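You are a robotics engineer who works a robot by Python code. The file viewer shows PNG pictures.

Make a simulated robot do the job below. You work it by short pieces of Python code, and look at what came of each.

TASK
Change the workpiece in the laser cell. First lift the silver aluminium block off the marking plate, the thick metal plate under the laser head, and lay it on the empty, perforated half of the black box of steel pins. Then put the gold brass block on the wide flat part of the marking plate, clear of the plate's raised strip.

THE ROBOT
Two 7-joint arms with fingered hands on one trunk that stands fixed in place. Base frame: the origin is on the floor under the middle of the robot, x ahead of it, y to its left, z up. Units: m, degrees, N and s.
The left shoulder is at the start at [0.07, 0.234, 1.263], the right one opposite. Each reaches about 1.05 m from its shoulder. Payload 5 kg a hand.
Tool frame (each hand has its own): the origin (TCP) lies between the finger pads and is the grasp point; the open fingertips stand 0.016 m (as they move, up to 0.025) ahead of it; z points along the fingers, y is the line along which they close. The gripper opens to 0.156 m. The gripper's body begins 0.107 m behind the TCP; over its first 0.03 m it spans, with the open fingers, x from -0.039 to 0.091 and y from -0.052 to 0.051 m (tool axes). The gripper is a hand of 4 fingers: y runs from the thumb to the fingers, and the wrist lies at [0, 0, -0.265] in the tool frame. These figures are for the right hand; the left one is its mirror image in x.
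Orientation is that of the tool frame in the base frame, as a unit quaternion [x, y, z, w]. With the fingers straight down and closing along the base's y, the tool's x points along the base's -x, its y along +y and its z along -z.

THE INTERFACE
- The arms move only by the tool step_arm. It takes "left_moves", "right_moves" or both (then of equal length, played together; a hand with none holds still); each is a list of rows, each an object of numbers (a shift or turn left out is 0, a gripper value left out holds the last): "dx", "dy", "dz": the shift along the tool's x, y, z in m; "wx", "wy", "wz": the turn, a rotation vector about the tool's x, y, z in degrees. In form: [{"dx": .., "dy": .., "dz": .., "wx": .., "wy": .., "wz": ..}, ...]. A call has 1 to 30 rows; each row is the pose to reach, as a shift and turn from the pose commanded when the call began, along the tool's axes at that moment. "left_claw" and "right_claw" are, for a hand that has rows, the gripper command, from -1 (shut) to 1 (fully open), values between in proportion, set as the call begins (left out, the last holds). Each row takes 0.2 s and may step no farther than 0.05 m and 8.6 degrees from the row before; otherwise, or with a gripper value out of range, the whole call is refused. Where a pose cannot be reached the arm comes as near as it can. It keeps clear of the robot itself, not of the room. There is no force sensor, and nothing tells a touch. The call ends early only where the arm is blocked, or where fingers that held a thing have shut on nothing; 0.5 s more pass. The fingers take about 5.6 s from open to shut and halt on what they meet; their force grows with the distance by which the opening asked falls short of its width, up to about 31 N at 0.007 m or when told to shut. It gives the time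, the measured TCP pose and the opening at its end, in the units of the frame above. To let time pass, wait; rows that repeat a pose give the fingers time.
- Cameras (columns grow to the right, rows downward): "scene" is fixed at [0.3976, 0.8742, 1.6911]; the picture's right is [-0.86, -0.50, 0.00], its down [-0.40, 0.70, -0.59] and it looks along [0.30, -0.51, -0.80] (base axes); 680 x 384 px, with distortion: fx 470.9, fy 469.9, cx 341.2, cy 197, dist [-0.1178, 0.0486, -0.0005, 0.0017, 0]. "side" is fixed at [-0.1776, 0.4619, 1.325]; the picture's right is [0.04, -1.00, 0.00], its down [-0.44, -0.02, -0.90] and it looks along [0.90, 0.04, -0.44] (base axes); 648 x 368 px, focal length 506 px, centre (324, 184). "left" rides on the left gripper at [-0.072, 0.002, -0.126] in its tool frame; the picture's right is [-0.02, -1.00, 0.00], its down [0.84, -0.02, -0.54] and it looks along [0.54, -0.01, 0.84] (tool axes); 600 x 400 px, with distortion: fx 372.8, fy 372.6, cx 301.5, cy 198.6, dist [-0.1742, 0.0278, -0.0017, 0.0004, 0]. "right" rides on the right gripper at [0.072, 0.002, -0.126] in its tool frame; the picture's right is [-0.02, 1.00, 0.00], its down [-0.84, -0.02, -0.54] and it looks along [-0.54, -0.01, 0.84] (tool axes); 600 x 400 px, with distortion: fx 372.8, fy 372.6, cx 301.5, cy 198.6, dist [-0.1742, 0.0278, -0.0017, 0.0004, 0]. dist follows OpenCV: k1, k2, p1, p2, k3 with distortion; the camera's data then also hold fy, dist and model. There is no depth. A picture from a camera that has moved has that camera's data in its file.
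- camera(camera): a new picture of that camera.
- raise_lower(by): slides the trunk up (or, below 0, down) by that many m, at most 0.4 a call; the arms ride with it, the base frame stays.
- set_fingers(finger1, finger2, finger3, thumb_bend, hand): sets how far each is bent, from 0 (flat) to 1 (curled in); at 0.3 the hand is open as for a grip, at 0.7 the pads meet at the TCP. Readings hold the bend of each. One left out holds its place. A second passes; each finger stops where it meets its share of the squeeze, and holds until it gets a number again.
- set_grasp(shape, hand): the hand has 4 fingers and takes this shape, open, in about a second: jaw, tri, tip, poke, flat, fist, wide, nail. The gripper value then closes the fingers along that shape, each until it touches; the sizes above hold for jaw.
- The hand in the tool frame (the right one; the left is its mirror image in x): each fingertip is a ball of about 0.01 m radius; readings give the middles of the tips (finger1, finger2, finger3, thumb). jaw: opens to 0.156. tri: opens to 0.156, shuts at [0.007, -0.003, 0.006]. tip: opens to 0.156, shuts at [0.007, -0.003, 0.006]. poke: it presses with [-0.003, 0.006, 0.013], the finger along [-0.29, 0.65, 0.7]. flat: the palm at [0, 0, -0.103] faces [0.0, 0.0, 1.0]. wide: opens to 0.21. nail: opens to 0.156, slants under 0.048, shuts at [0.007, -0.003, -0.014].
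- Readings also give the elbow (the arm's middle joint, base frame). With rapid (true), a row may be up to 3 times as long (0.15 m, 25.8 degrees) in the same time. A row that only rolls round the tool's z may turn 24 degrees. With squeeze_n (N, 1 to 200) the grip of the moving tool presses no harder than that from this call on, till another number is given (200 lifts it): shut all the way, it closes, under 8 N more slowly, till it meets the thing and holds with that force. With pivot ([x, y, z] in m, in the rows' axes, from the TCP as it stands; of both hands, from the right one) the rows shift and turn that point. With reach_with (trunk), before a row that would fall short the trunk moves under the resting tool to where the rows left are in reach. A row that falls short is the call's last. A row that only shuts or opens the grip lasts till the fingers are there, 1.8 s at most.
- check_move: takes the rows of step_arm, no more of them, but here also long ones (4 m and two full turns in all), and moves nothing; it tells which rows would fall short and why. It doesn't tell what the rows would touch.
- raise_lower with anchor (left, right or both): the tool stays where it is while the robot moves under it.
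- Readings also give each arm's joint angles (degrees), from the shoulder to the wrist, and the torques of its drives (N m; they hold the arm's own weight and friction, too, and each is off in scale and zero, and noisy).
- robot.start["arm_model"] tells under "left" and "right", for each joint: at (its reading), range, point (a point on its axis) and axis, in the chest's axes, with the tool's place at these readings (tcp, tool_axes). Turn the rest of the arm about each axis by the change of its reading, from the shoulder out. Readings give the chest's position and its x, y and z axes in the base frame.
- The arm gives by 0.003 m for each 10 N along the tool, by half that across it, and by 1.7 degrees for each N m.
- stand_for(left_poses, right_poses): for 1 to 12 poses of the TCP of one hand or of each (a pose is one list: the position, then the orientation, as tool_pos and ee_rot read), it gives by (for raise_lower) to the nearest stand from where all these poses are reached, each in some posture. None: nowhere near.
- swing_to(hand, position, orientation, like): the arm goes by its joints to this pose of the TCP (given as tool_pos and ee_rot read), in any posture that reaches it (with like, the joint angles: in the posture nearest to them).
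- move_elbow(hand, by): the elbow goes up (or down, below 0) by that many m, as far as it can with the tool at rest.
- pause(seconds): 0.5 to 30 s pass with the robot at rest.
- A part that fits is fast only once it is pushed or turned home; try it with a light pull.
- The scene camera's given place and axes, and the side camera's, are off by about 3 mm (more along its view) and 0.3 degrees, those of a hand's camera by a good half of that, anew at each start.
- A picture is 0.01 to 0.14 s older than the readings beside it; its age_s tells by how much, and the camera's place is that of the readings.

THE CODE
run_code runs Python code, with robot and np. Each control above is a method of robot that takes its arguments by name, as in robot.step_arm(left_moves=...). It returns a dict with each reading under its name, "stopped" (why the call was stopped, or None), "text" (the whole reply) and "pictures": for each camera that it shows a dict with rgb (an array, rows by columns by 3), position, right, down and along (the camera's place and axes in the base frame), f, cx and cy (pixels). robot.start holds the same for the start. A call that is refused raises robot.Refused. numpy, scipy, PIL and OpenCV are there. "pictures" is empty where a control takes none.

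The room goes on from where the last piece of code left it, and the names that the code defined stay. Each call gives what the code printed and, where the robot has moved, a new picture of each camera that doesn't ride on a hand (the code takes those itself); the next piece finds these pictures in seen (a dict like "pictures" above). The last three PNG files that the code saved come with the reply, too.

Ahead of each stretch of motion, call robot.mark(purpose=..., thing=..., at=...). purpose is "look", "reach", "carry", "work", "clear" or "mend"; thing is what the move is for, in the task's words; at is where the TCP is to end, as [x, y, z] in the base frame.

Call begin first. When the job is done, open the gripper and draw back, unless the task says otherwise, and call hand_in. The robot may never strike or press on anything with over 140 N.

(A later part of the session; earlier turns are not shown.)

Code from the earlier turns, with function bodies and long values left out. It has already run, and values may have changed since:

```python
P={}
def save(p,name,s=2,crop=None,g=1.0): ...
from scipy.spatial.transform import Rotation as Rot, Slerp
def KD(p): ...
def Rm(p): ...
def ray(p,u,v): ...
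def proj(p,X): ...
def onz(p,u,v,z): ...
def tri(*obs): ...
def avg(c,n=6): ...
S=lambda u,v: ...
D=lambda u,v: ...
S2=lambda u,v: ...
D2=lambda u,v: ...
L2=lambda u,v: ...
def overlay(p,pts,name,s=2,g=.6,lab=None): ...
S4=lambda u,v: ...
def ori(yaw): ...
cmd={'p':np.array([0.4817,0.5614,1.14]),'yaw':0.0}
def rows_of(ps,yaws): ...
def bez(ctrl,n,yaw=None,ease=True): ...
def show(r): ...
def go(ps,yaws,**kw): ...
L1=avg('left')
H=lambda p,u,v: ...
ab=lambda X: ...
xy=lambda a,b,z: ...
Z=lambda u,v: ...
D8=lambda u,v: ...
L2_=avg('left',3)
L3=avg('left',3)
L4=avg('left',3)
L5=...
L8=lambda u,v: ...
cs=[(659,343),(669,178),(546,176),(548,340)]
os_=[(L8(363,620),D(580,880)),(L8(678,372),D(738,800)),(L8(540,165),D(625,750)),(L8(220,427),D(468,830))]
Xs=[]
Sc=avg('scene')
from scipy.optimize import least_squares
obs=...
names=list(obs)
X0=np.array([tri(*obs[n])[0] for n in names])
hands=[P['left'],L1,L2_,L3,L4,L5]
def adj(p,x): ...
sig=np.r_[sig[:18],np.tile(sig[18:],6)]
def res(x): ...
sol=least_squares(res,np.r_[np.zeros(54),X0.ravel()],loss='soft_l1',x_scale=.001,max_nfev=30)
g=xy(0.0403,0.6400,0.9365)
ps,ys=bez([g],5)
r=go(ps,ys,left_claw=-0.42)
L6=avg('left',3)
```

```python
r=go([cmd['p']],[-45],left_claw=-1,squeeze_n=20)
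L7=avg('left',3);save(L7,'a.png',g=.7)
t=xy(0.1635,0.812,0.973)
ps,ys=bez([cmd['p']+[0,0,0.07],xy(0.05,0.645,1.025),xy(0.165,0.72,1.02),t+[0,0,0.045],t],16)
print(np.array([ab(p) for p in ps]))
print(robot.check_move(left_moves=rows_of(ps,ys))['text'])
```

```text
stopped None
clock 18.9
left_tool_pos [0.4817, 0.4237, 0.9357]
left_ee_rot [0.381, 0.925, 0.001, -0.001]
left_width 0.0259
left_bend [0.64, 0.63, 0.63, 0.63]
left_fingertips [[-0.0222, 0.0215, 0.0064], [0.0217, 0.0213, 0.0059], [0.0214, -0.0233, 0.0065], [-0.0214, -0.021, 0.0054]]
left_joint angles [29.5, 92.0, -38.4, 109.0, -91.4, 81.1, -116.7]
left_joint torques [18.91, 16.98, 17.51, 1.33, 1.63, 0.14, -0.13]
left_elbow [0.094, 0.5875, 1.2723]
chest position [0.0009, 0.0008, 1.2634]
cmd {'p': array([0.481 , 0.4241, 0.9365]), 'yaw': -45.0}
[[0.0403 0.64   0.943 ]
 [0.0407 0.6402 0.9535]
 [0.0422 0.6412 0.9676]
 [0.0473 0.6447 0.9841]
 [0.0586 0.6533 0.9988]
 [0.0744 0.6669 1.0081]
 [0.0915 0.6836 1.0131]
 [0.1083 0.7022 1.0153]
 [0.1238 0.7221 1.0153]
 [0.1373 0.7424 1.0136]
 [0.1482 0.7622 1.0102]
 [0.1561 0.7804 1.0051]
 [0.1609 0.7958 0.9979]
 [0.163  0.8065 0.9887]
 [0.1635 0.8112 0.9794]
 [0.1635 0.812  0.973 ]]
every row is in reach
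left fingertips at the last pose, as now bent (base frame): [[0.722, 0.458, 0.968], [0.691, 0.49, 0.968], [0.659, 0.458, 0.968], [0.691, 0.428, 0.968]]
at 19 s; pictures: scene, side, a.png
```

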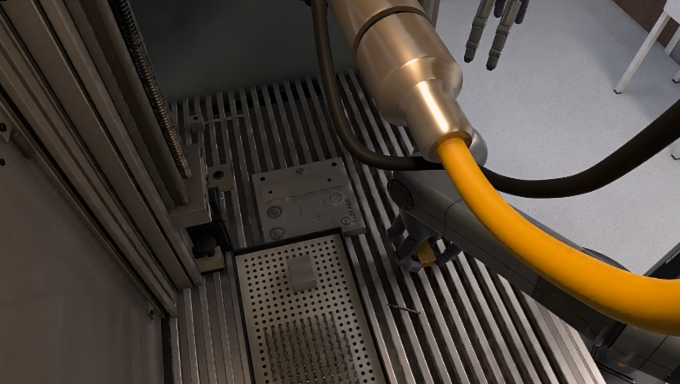

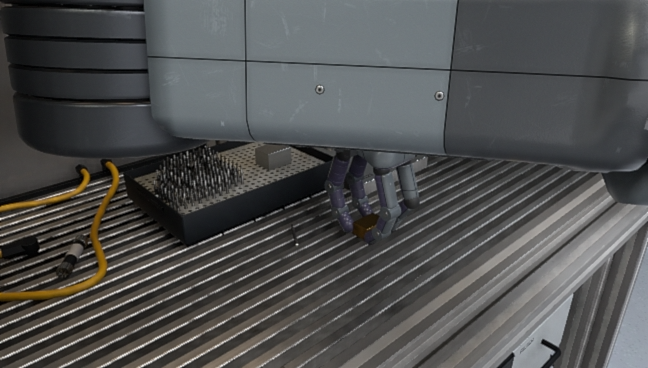

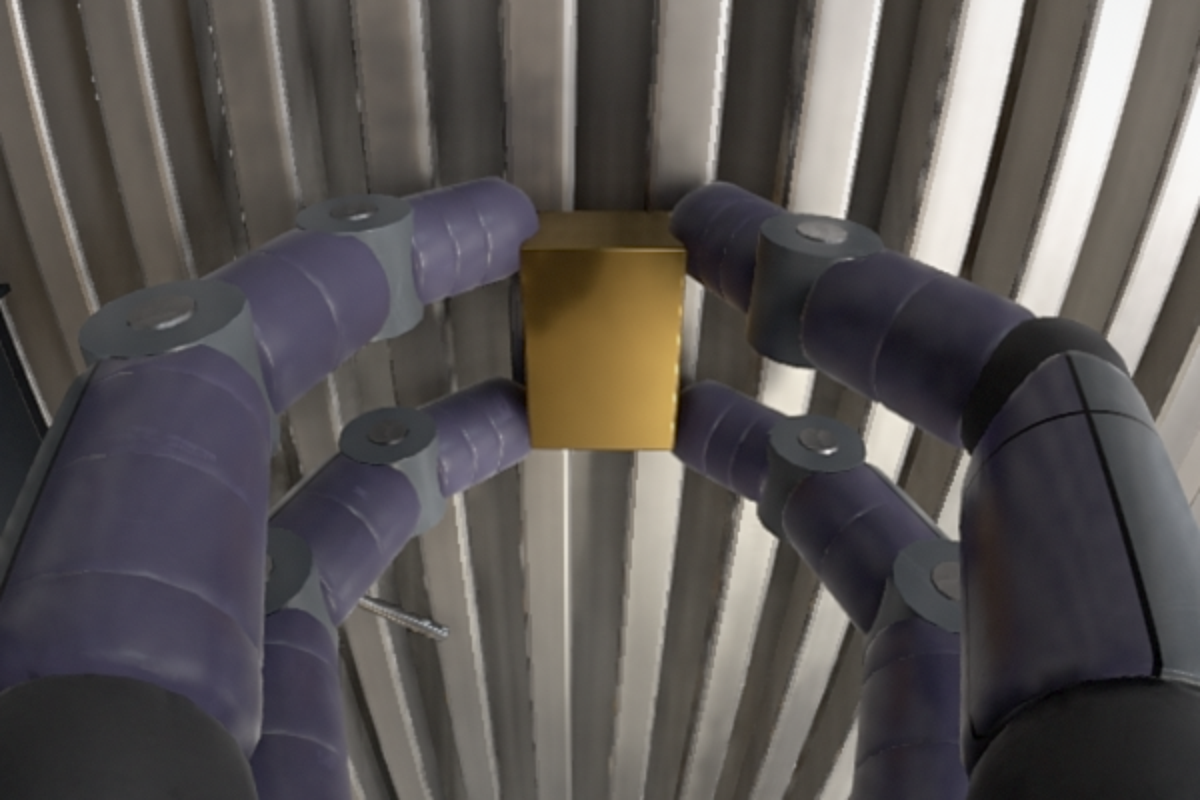

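```python
robot.mark(purpose="carry",thing="gold brass block",at=xy(0.1635,0.812,0.958).tolist())
r=go(ps,ys)
L9=avg('left',3);save(L9,'a.png',g=.7);print(ab(r['left_tool_pos']))
```

```text
stopped None
clock 22.5
left_tool_pos [0.6894, 0.4584, 0.9741]
left_ee_rot [0.381, 0.924, 0.001, -0.001]
left_width 0.0259
left_bend [0.64, 0.64, 0.64, 0.63]
left_fingertips [[-0.0222, 0.0215, 0.0064], [0.0217, 0.0213, 0.0059], [0.0227, -0.0207, 0.0059], [-0.0214, -0.021, 0.0054]]
left_joint angles [56.9, 52.8, -38.0, 65.8, -118.4, 103.0, -134.1]
left_joint torques [36.13, 12.11, 15.48, 7.84, 1.1, 0.0, -0.05]
left_elbow [0.2765, 0.502, 1.1593]
chest position [0.001, 0.0007, 1.2632]
cmd {'p': array([0.6898, 0.4586, 0.973 ]), 'yaw': -45.0}
[0.1633 0.8116 0.9741]
at 23 s; pictures: scene, side, a.png
```

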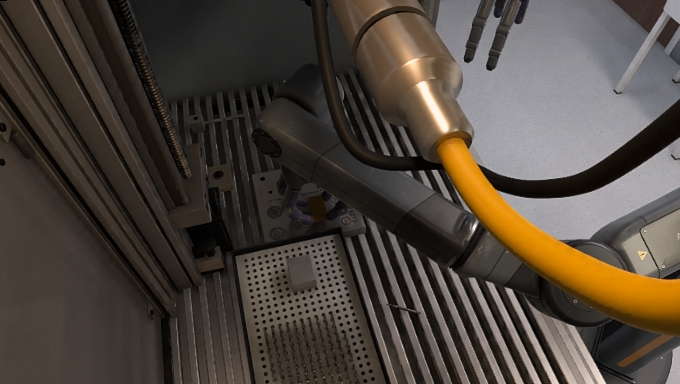

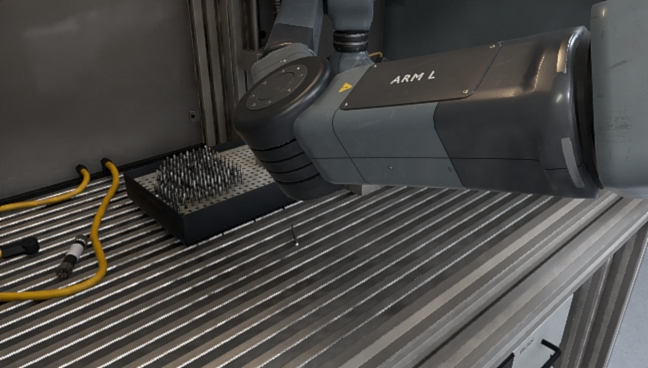

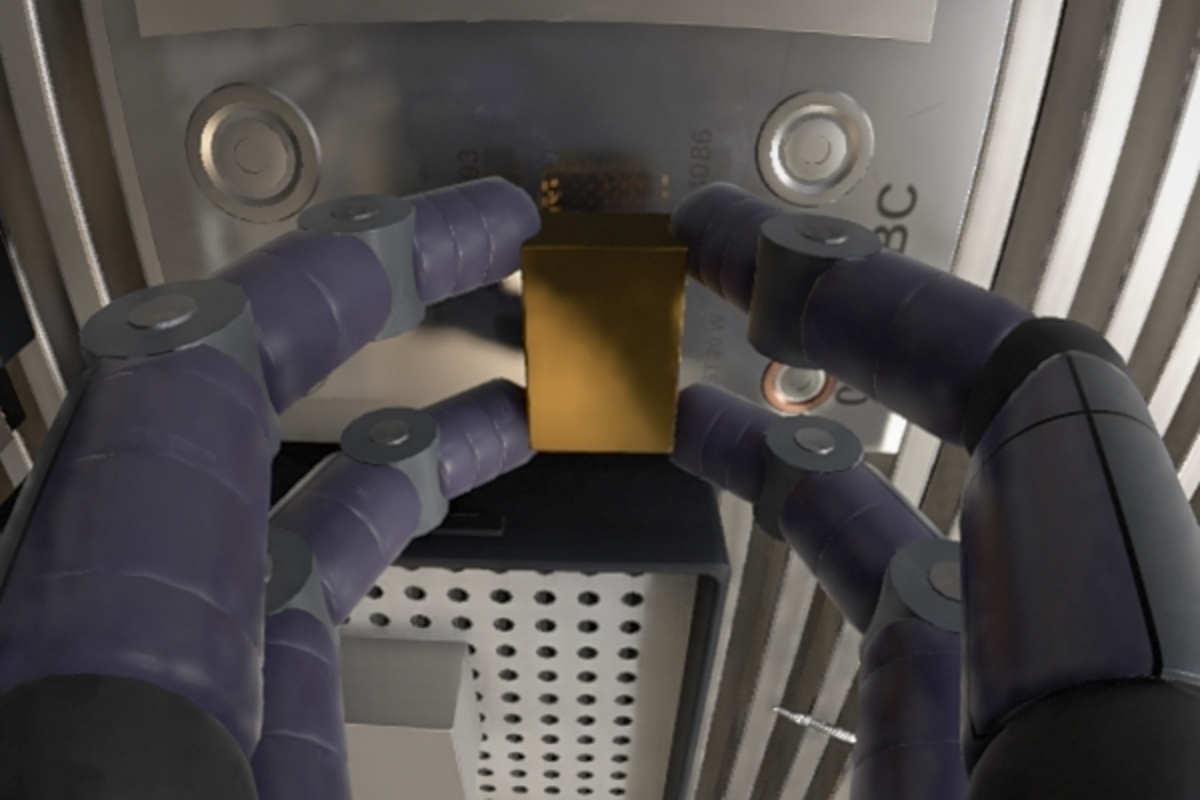

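```python
ps,ys=bez([xy(0.1640,0.812,0.9570)],3)
r=go(ps,ys)
L10=avg('left',3);save(L10,'a.png',g=.7);print(ab(r['left_tool_pos']))
```

```text
stopped None
clock 23.5
left_tool_pos [0.6906, 0.458, 0.9604]
left_ee_rot [0.382, 0.924, 0.0, 0.001]
left_width 0.026
left_bend [0.64, 0.64, 0.64, 0.63]
left_fingertips [[-0.0222, 0.0215, 0.0064], [0.0217, 0.0213, 0.0059], [0.0227, -0.0207, 0.0059], [-0.0214, -0.021, 0.0054]]
left_joint angles [55.9, 52.8, -38.3, 65.5, -118.3, 101.4, -134.2]
left_joint torques [34.41, 11.91, 14.48, 6.66, 0.98, 0.04, -0.03]
left_elbow [0.2731, 0.4995, 1.1564]
chest position [0.0007, 0.0004, 1.2633]
cmd {'p': array([0.6901, 0.4582, 0.957 ]), 'yaw': -45.0}
[0.1645 0.8122 0.9604]
at 23 s; pictures: scene, side, a.png
```

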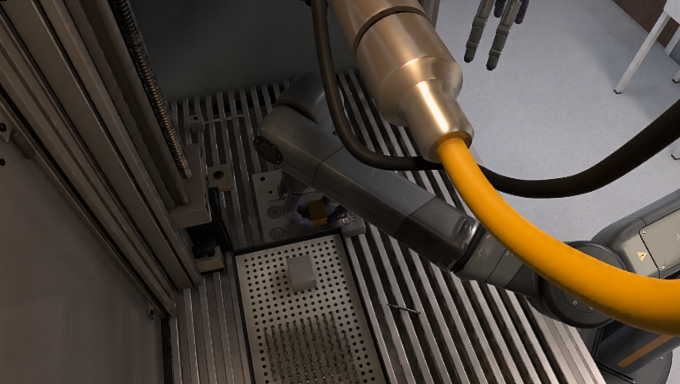

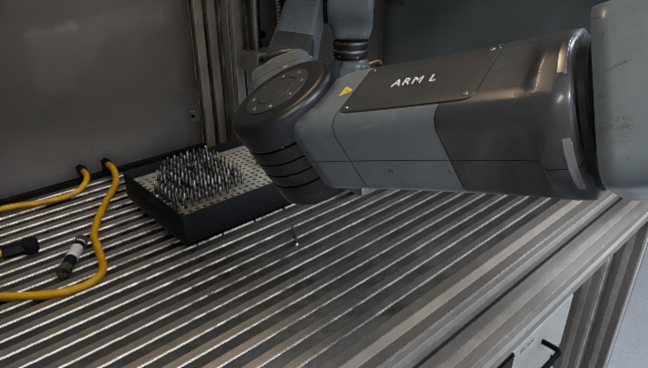

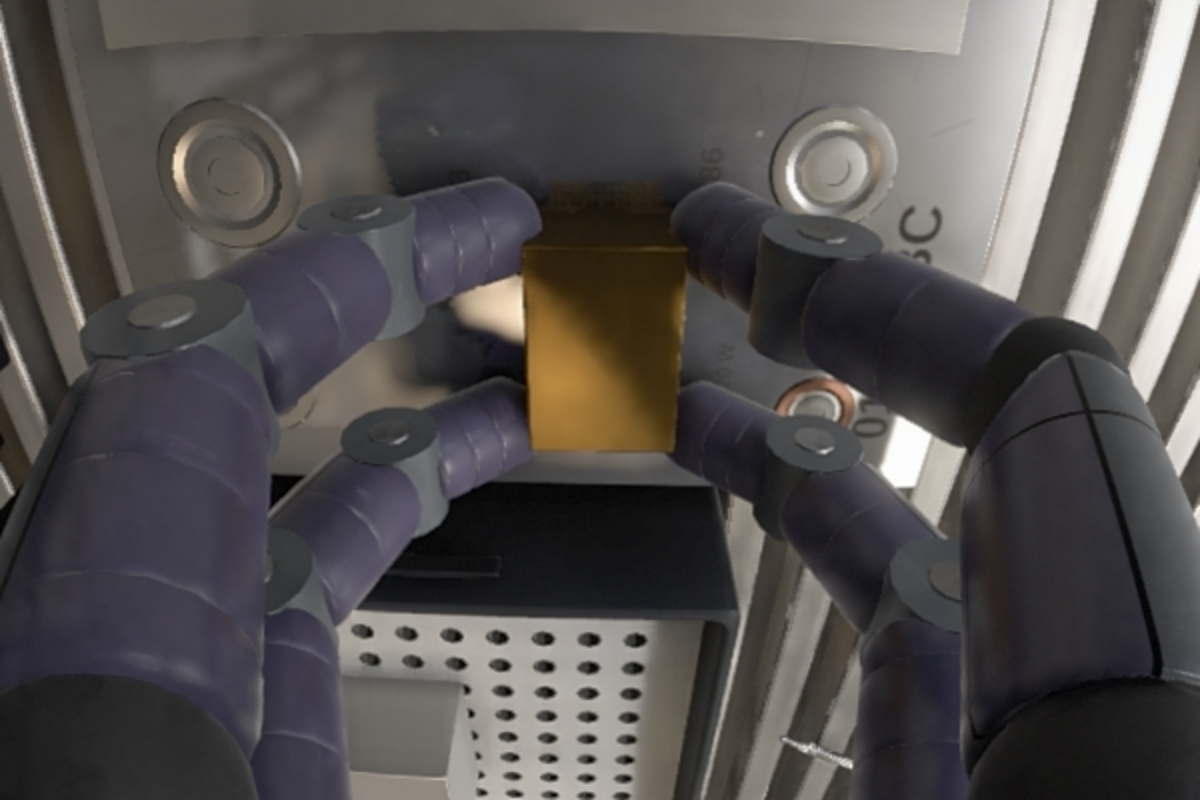

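```python
e=xy(0.03,0.63,1.10)
robot.mark(purpose="clear",thing="gold brass block",at=e.tolist())
r=go([cmd['p']+[0,0,0.002]],[-45],left_claw=-0.35)
ps,ys=bez([cmd['p']+[0,0,0.06],cmd['p']+[0,0,0.075],xy(0.14,0.70,1.025),xy(0.07,0.65,1.05),e],16)
print(np.array([ab(p) for p in ps]))
c=robot.check_move(left_moves=rows_of(ps,ys))['text'];print(c)
if r['left_width']>0.04 and c.startswith('every'):
    r=go(ps,ys,left_claw=1)
    Sc=avg('scene');Sd=avg('side')
    save(Sc,'a.png',5,(220,145,440,384),g=.7);save(Sd,'b.png',4,(110,110,450,270),g=.7)
```

```text
stopped None
clock 24.1
left_tool_pos [0.6907, 0.4585, 0.9608]
left_ee_rot [0.382, 0.924, 0.0, 0.001]
left_width 0.0295
left_bend [0.63, 0.63, 0.63, 0.62]
left_fingertips [[-0.022, 0.0241, 0.0063], [0.0217, 0.024, 0.0064], [0.0227, -0.0243, 0.0059], [-0.0225, -0.0243, 0.006]]
left_joint angles [56.0, 52.8, -38.3, 65.4, -118.3, 101.5, -134.2]
left_joint torques [35.2, 10.6, 14.62, 6.61, 0.94, 0.2, -0.01]
left_elbow [0.2731, 0.4995, 1.1564]
chest position [0.0008, 0.0006, 1.2632]
cmd {'p': array([0.6901, 0.4582, 0.959 ]), 'yaw': -45.0}
[[0.164  0.812  0.9657]
 [0.1639 0.8117 0.9766]
 [0.1635 0.8098 0.9913]
 [0.1611 0.8019 1.0074]
 [0.1552 0.7851 1.0191]
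 [0.1465 0.7643 1.0264]
 [0.1356 0.7422 1.032 ]
 [0.1228 0.7201 1.0375]
 [0.1084 0.6991 1.0437]
 [0.0932 0.6802 1.051 ]
 [0.0779 0.6642 1.0595]
 [0.0635 0.6516 1.0689]
 [0.051  0.6423 1.0787]
 [0.0411 0.636  1.0877]
 [0.0341 0.6321 1.0951]
 [0.03   0.63   1.1   ]]
every row is in reach
left fingertips at the last pose, as now bent (base frame): [[0.501, 0.426, 1.095], [0.47, 0.457, 1.095], [0.434, 0.422, 1.095], [0.465, 0.391, 1.095]]
at 24 s; pictures: scene, side
```

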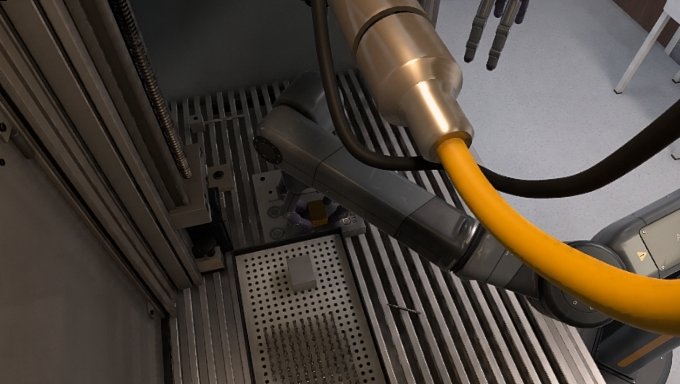

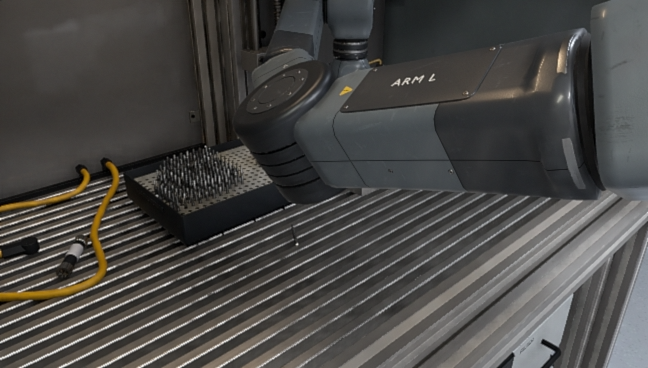

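```python
q=robot.camera(camera='left');print(q.get('left_width'));save(q['pictures']['left'],'c.png',g=.7)
if (q.get('left_width') or 0)>0.04:
    r=go(ps,ys,left_claw=1)
    Sc=avg('scene');Sd=avg('side')
    save(Sc,'a.png',5,(220,145,440,384),g=.7);save(Sd,'b.png',4,(110,110,450,270),g=.7)
```

```text
None
at 24 s; pictures: c.png
```

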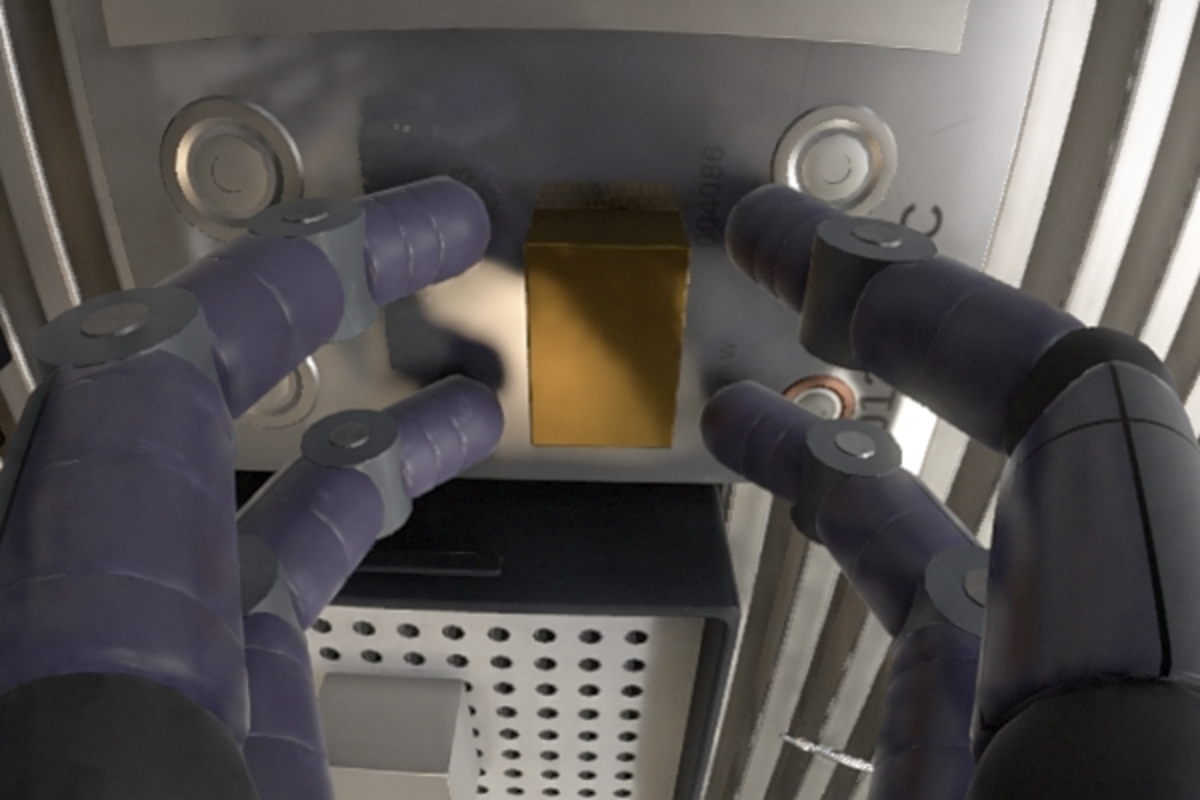

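```python
robot.mark(purpose="clear",thing="gold brass block",at=e.tolist())
r=go(ps,ys,left_claw=1)
Sc=avg('scene');Sd=avg('side')
save(Sc,'a.png',5,(220,145,440,384),g=.7);save(Sd,'b.png',4,(110,110,450,270),g=.7)
```

```text
stopped None
clock 28.1
left_tool_pos [0.4675, 0.4242, 1.1011]
left_ee_rot [0.382, 0.924, 0.001, 0.001]
left_width 0.1542
left_bend [0.3, 0.3, 0.3, 0.31]
left_fingertips [[-0.022, 0.0882, 0.0063], [0.0226, 0.0874, 0.0062], [0.0218, -0.0872, 0.0055], [-0.0224, -0.0884, 0.0059]]
left_joint angles [43.3, 94.7, -31.7, 110.3, -82.7, 99.7, -116.7]
left_joint torques [17.28, 15.88, 16.64, -2.66, 1.09, 0.1, -0.06]
left_elbow [0.0835, 0.5852, 1.2931]
chest position [0.0007, 0.0005, 1.2634]
cmd {'p': array([0.4667, 0.4243, 1.1   ]), 'yaw': -45.0}
at 28 s; pictures: scene, side, a.png, b.png
```

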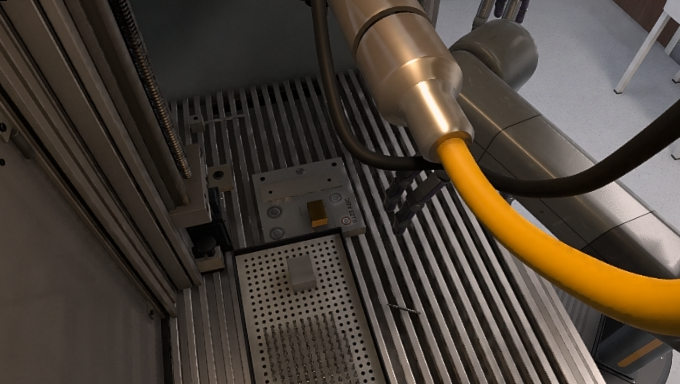

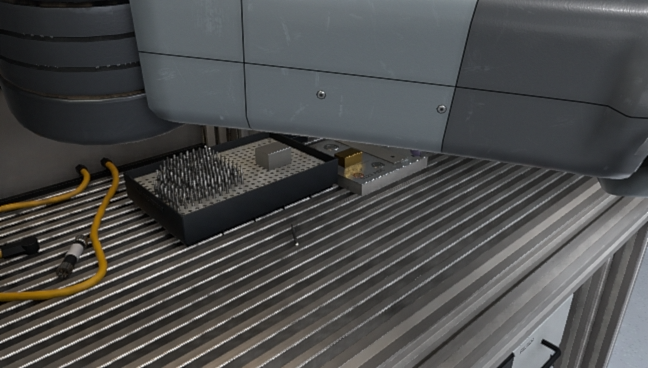

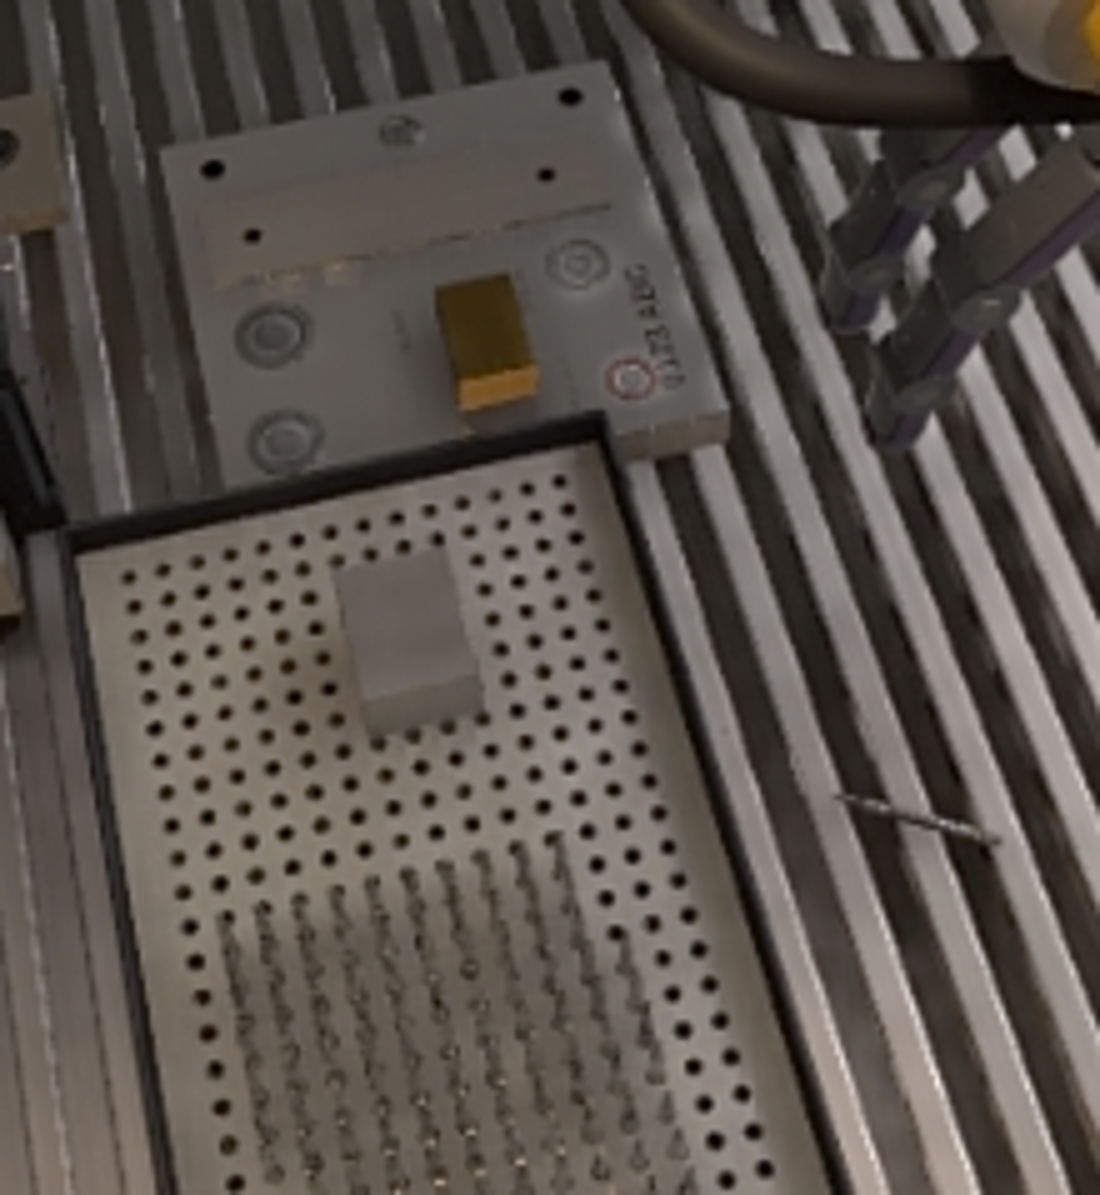

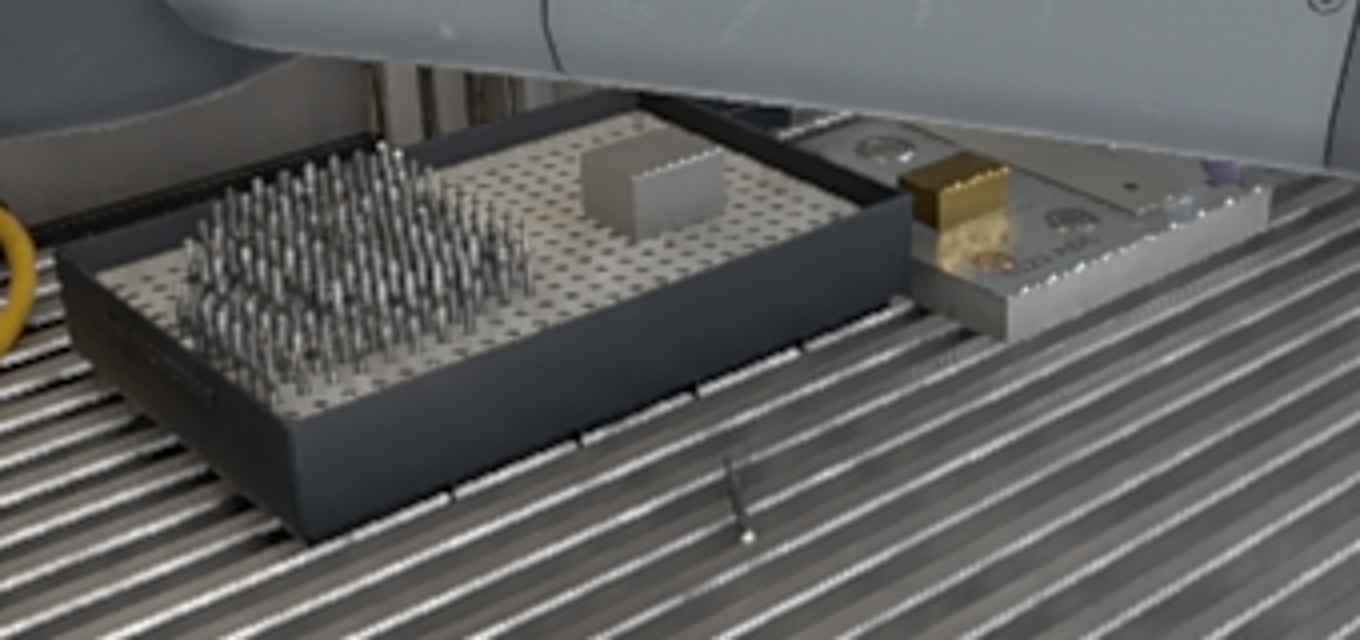

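Request:
hand_in()

```text
Handed in.
```

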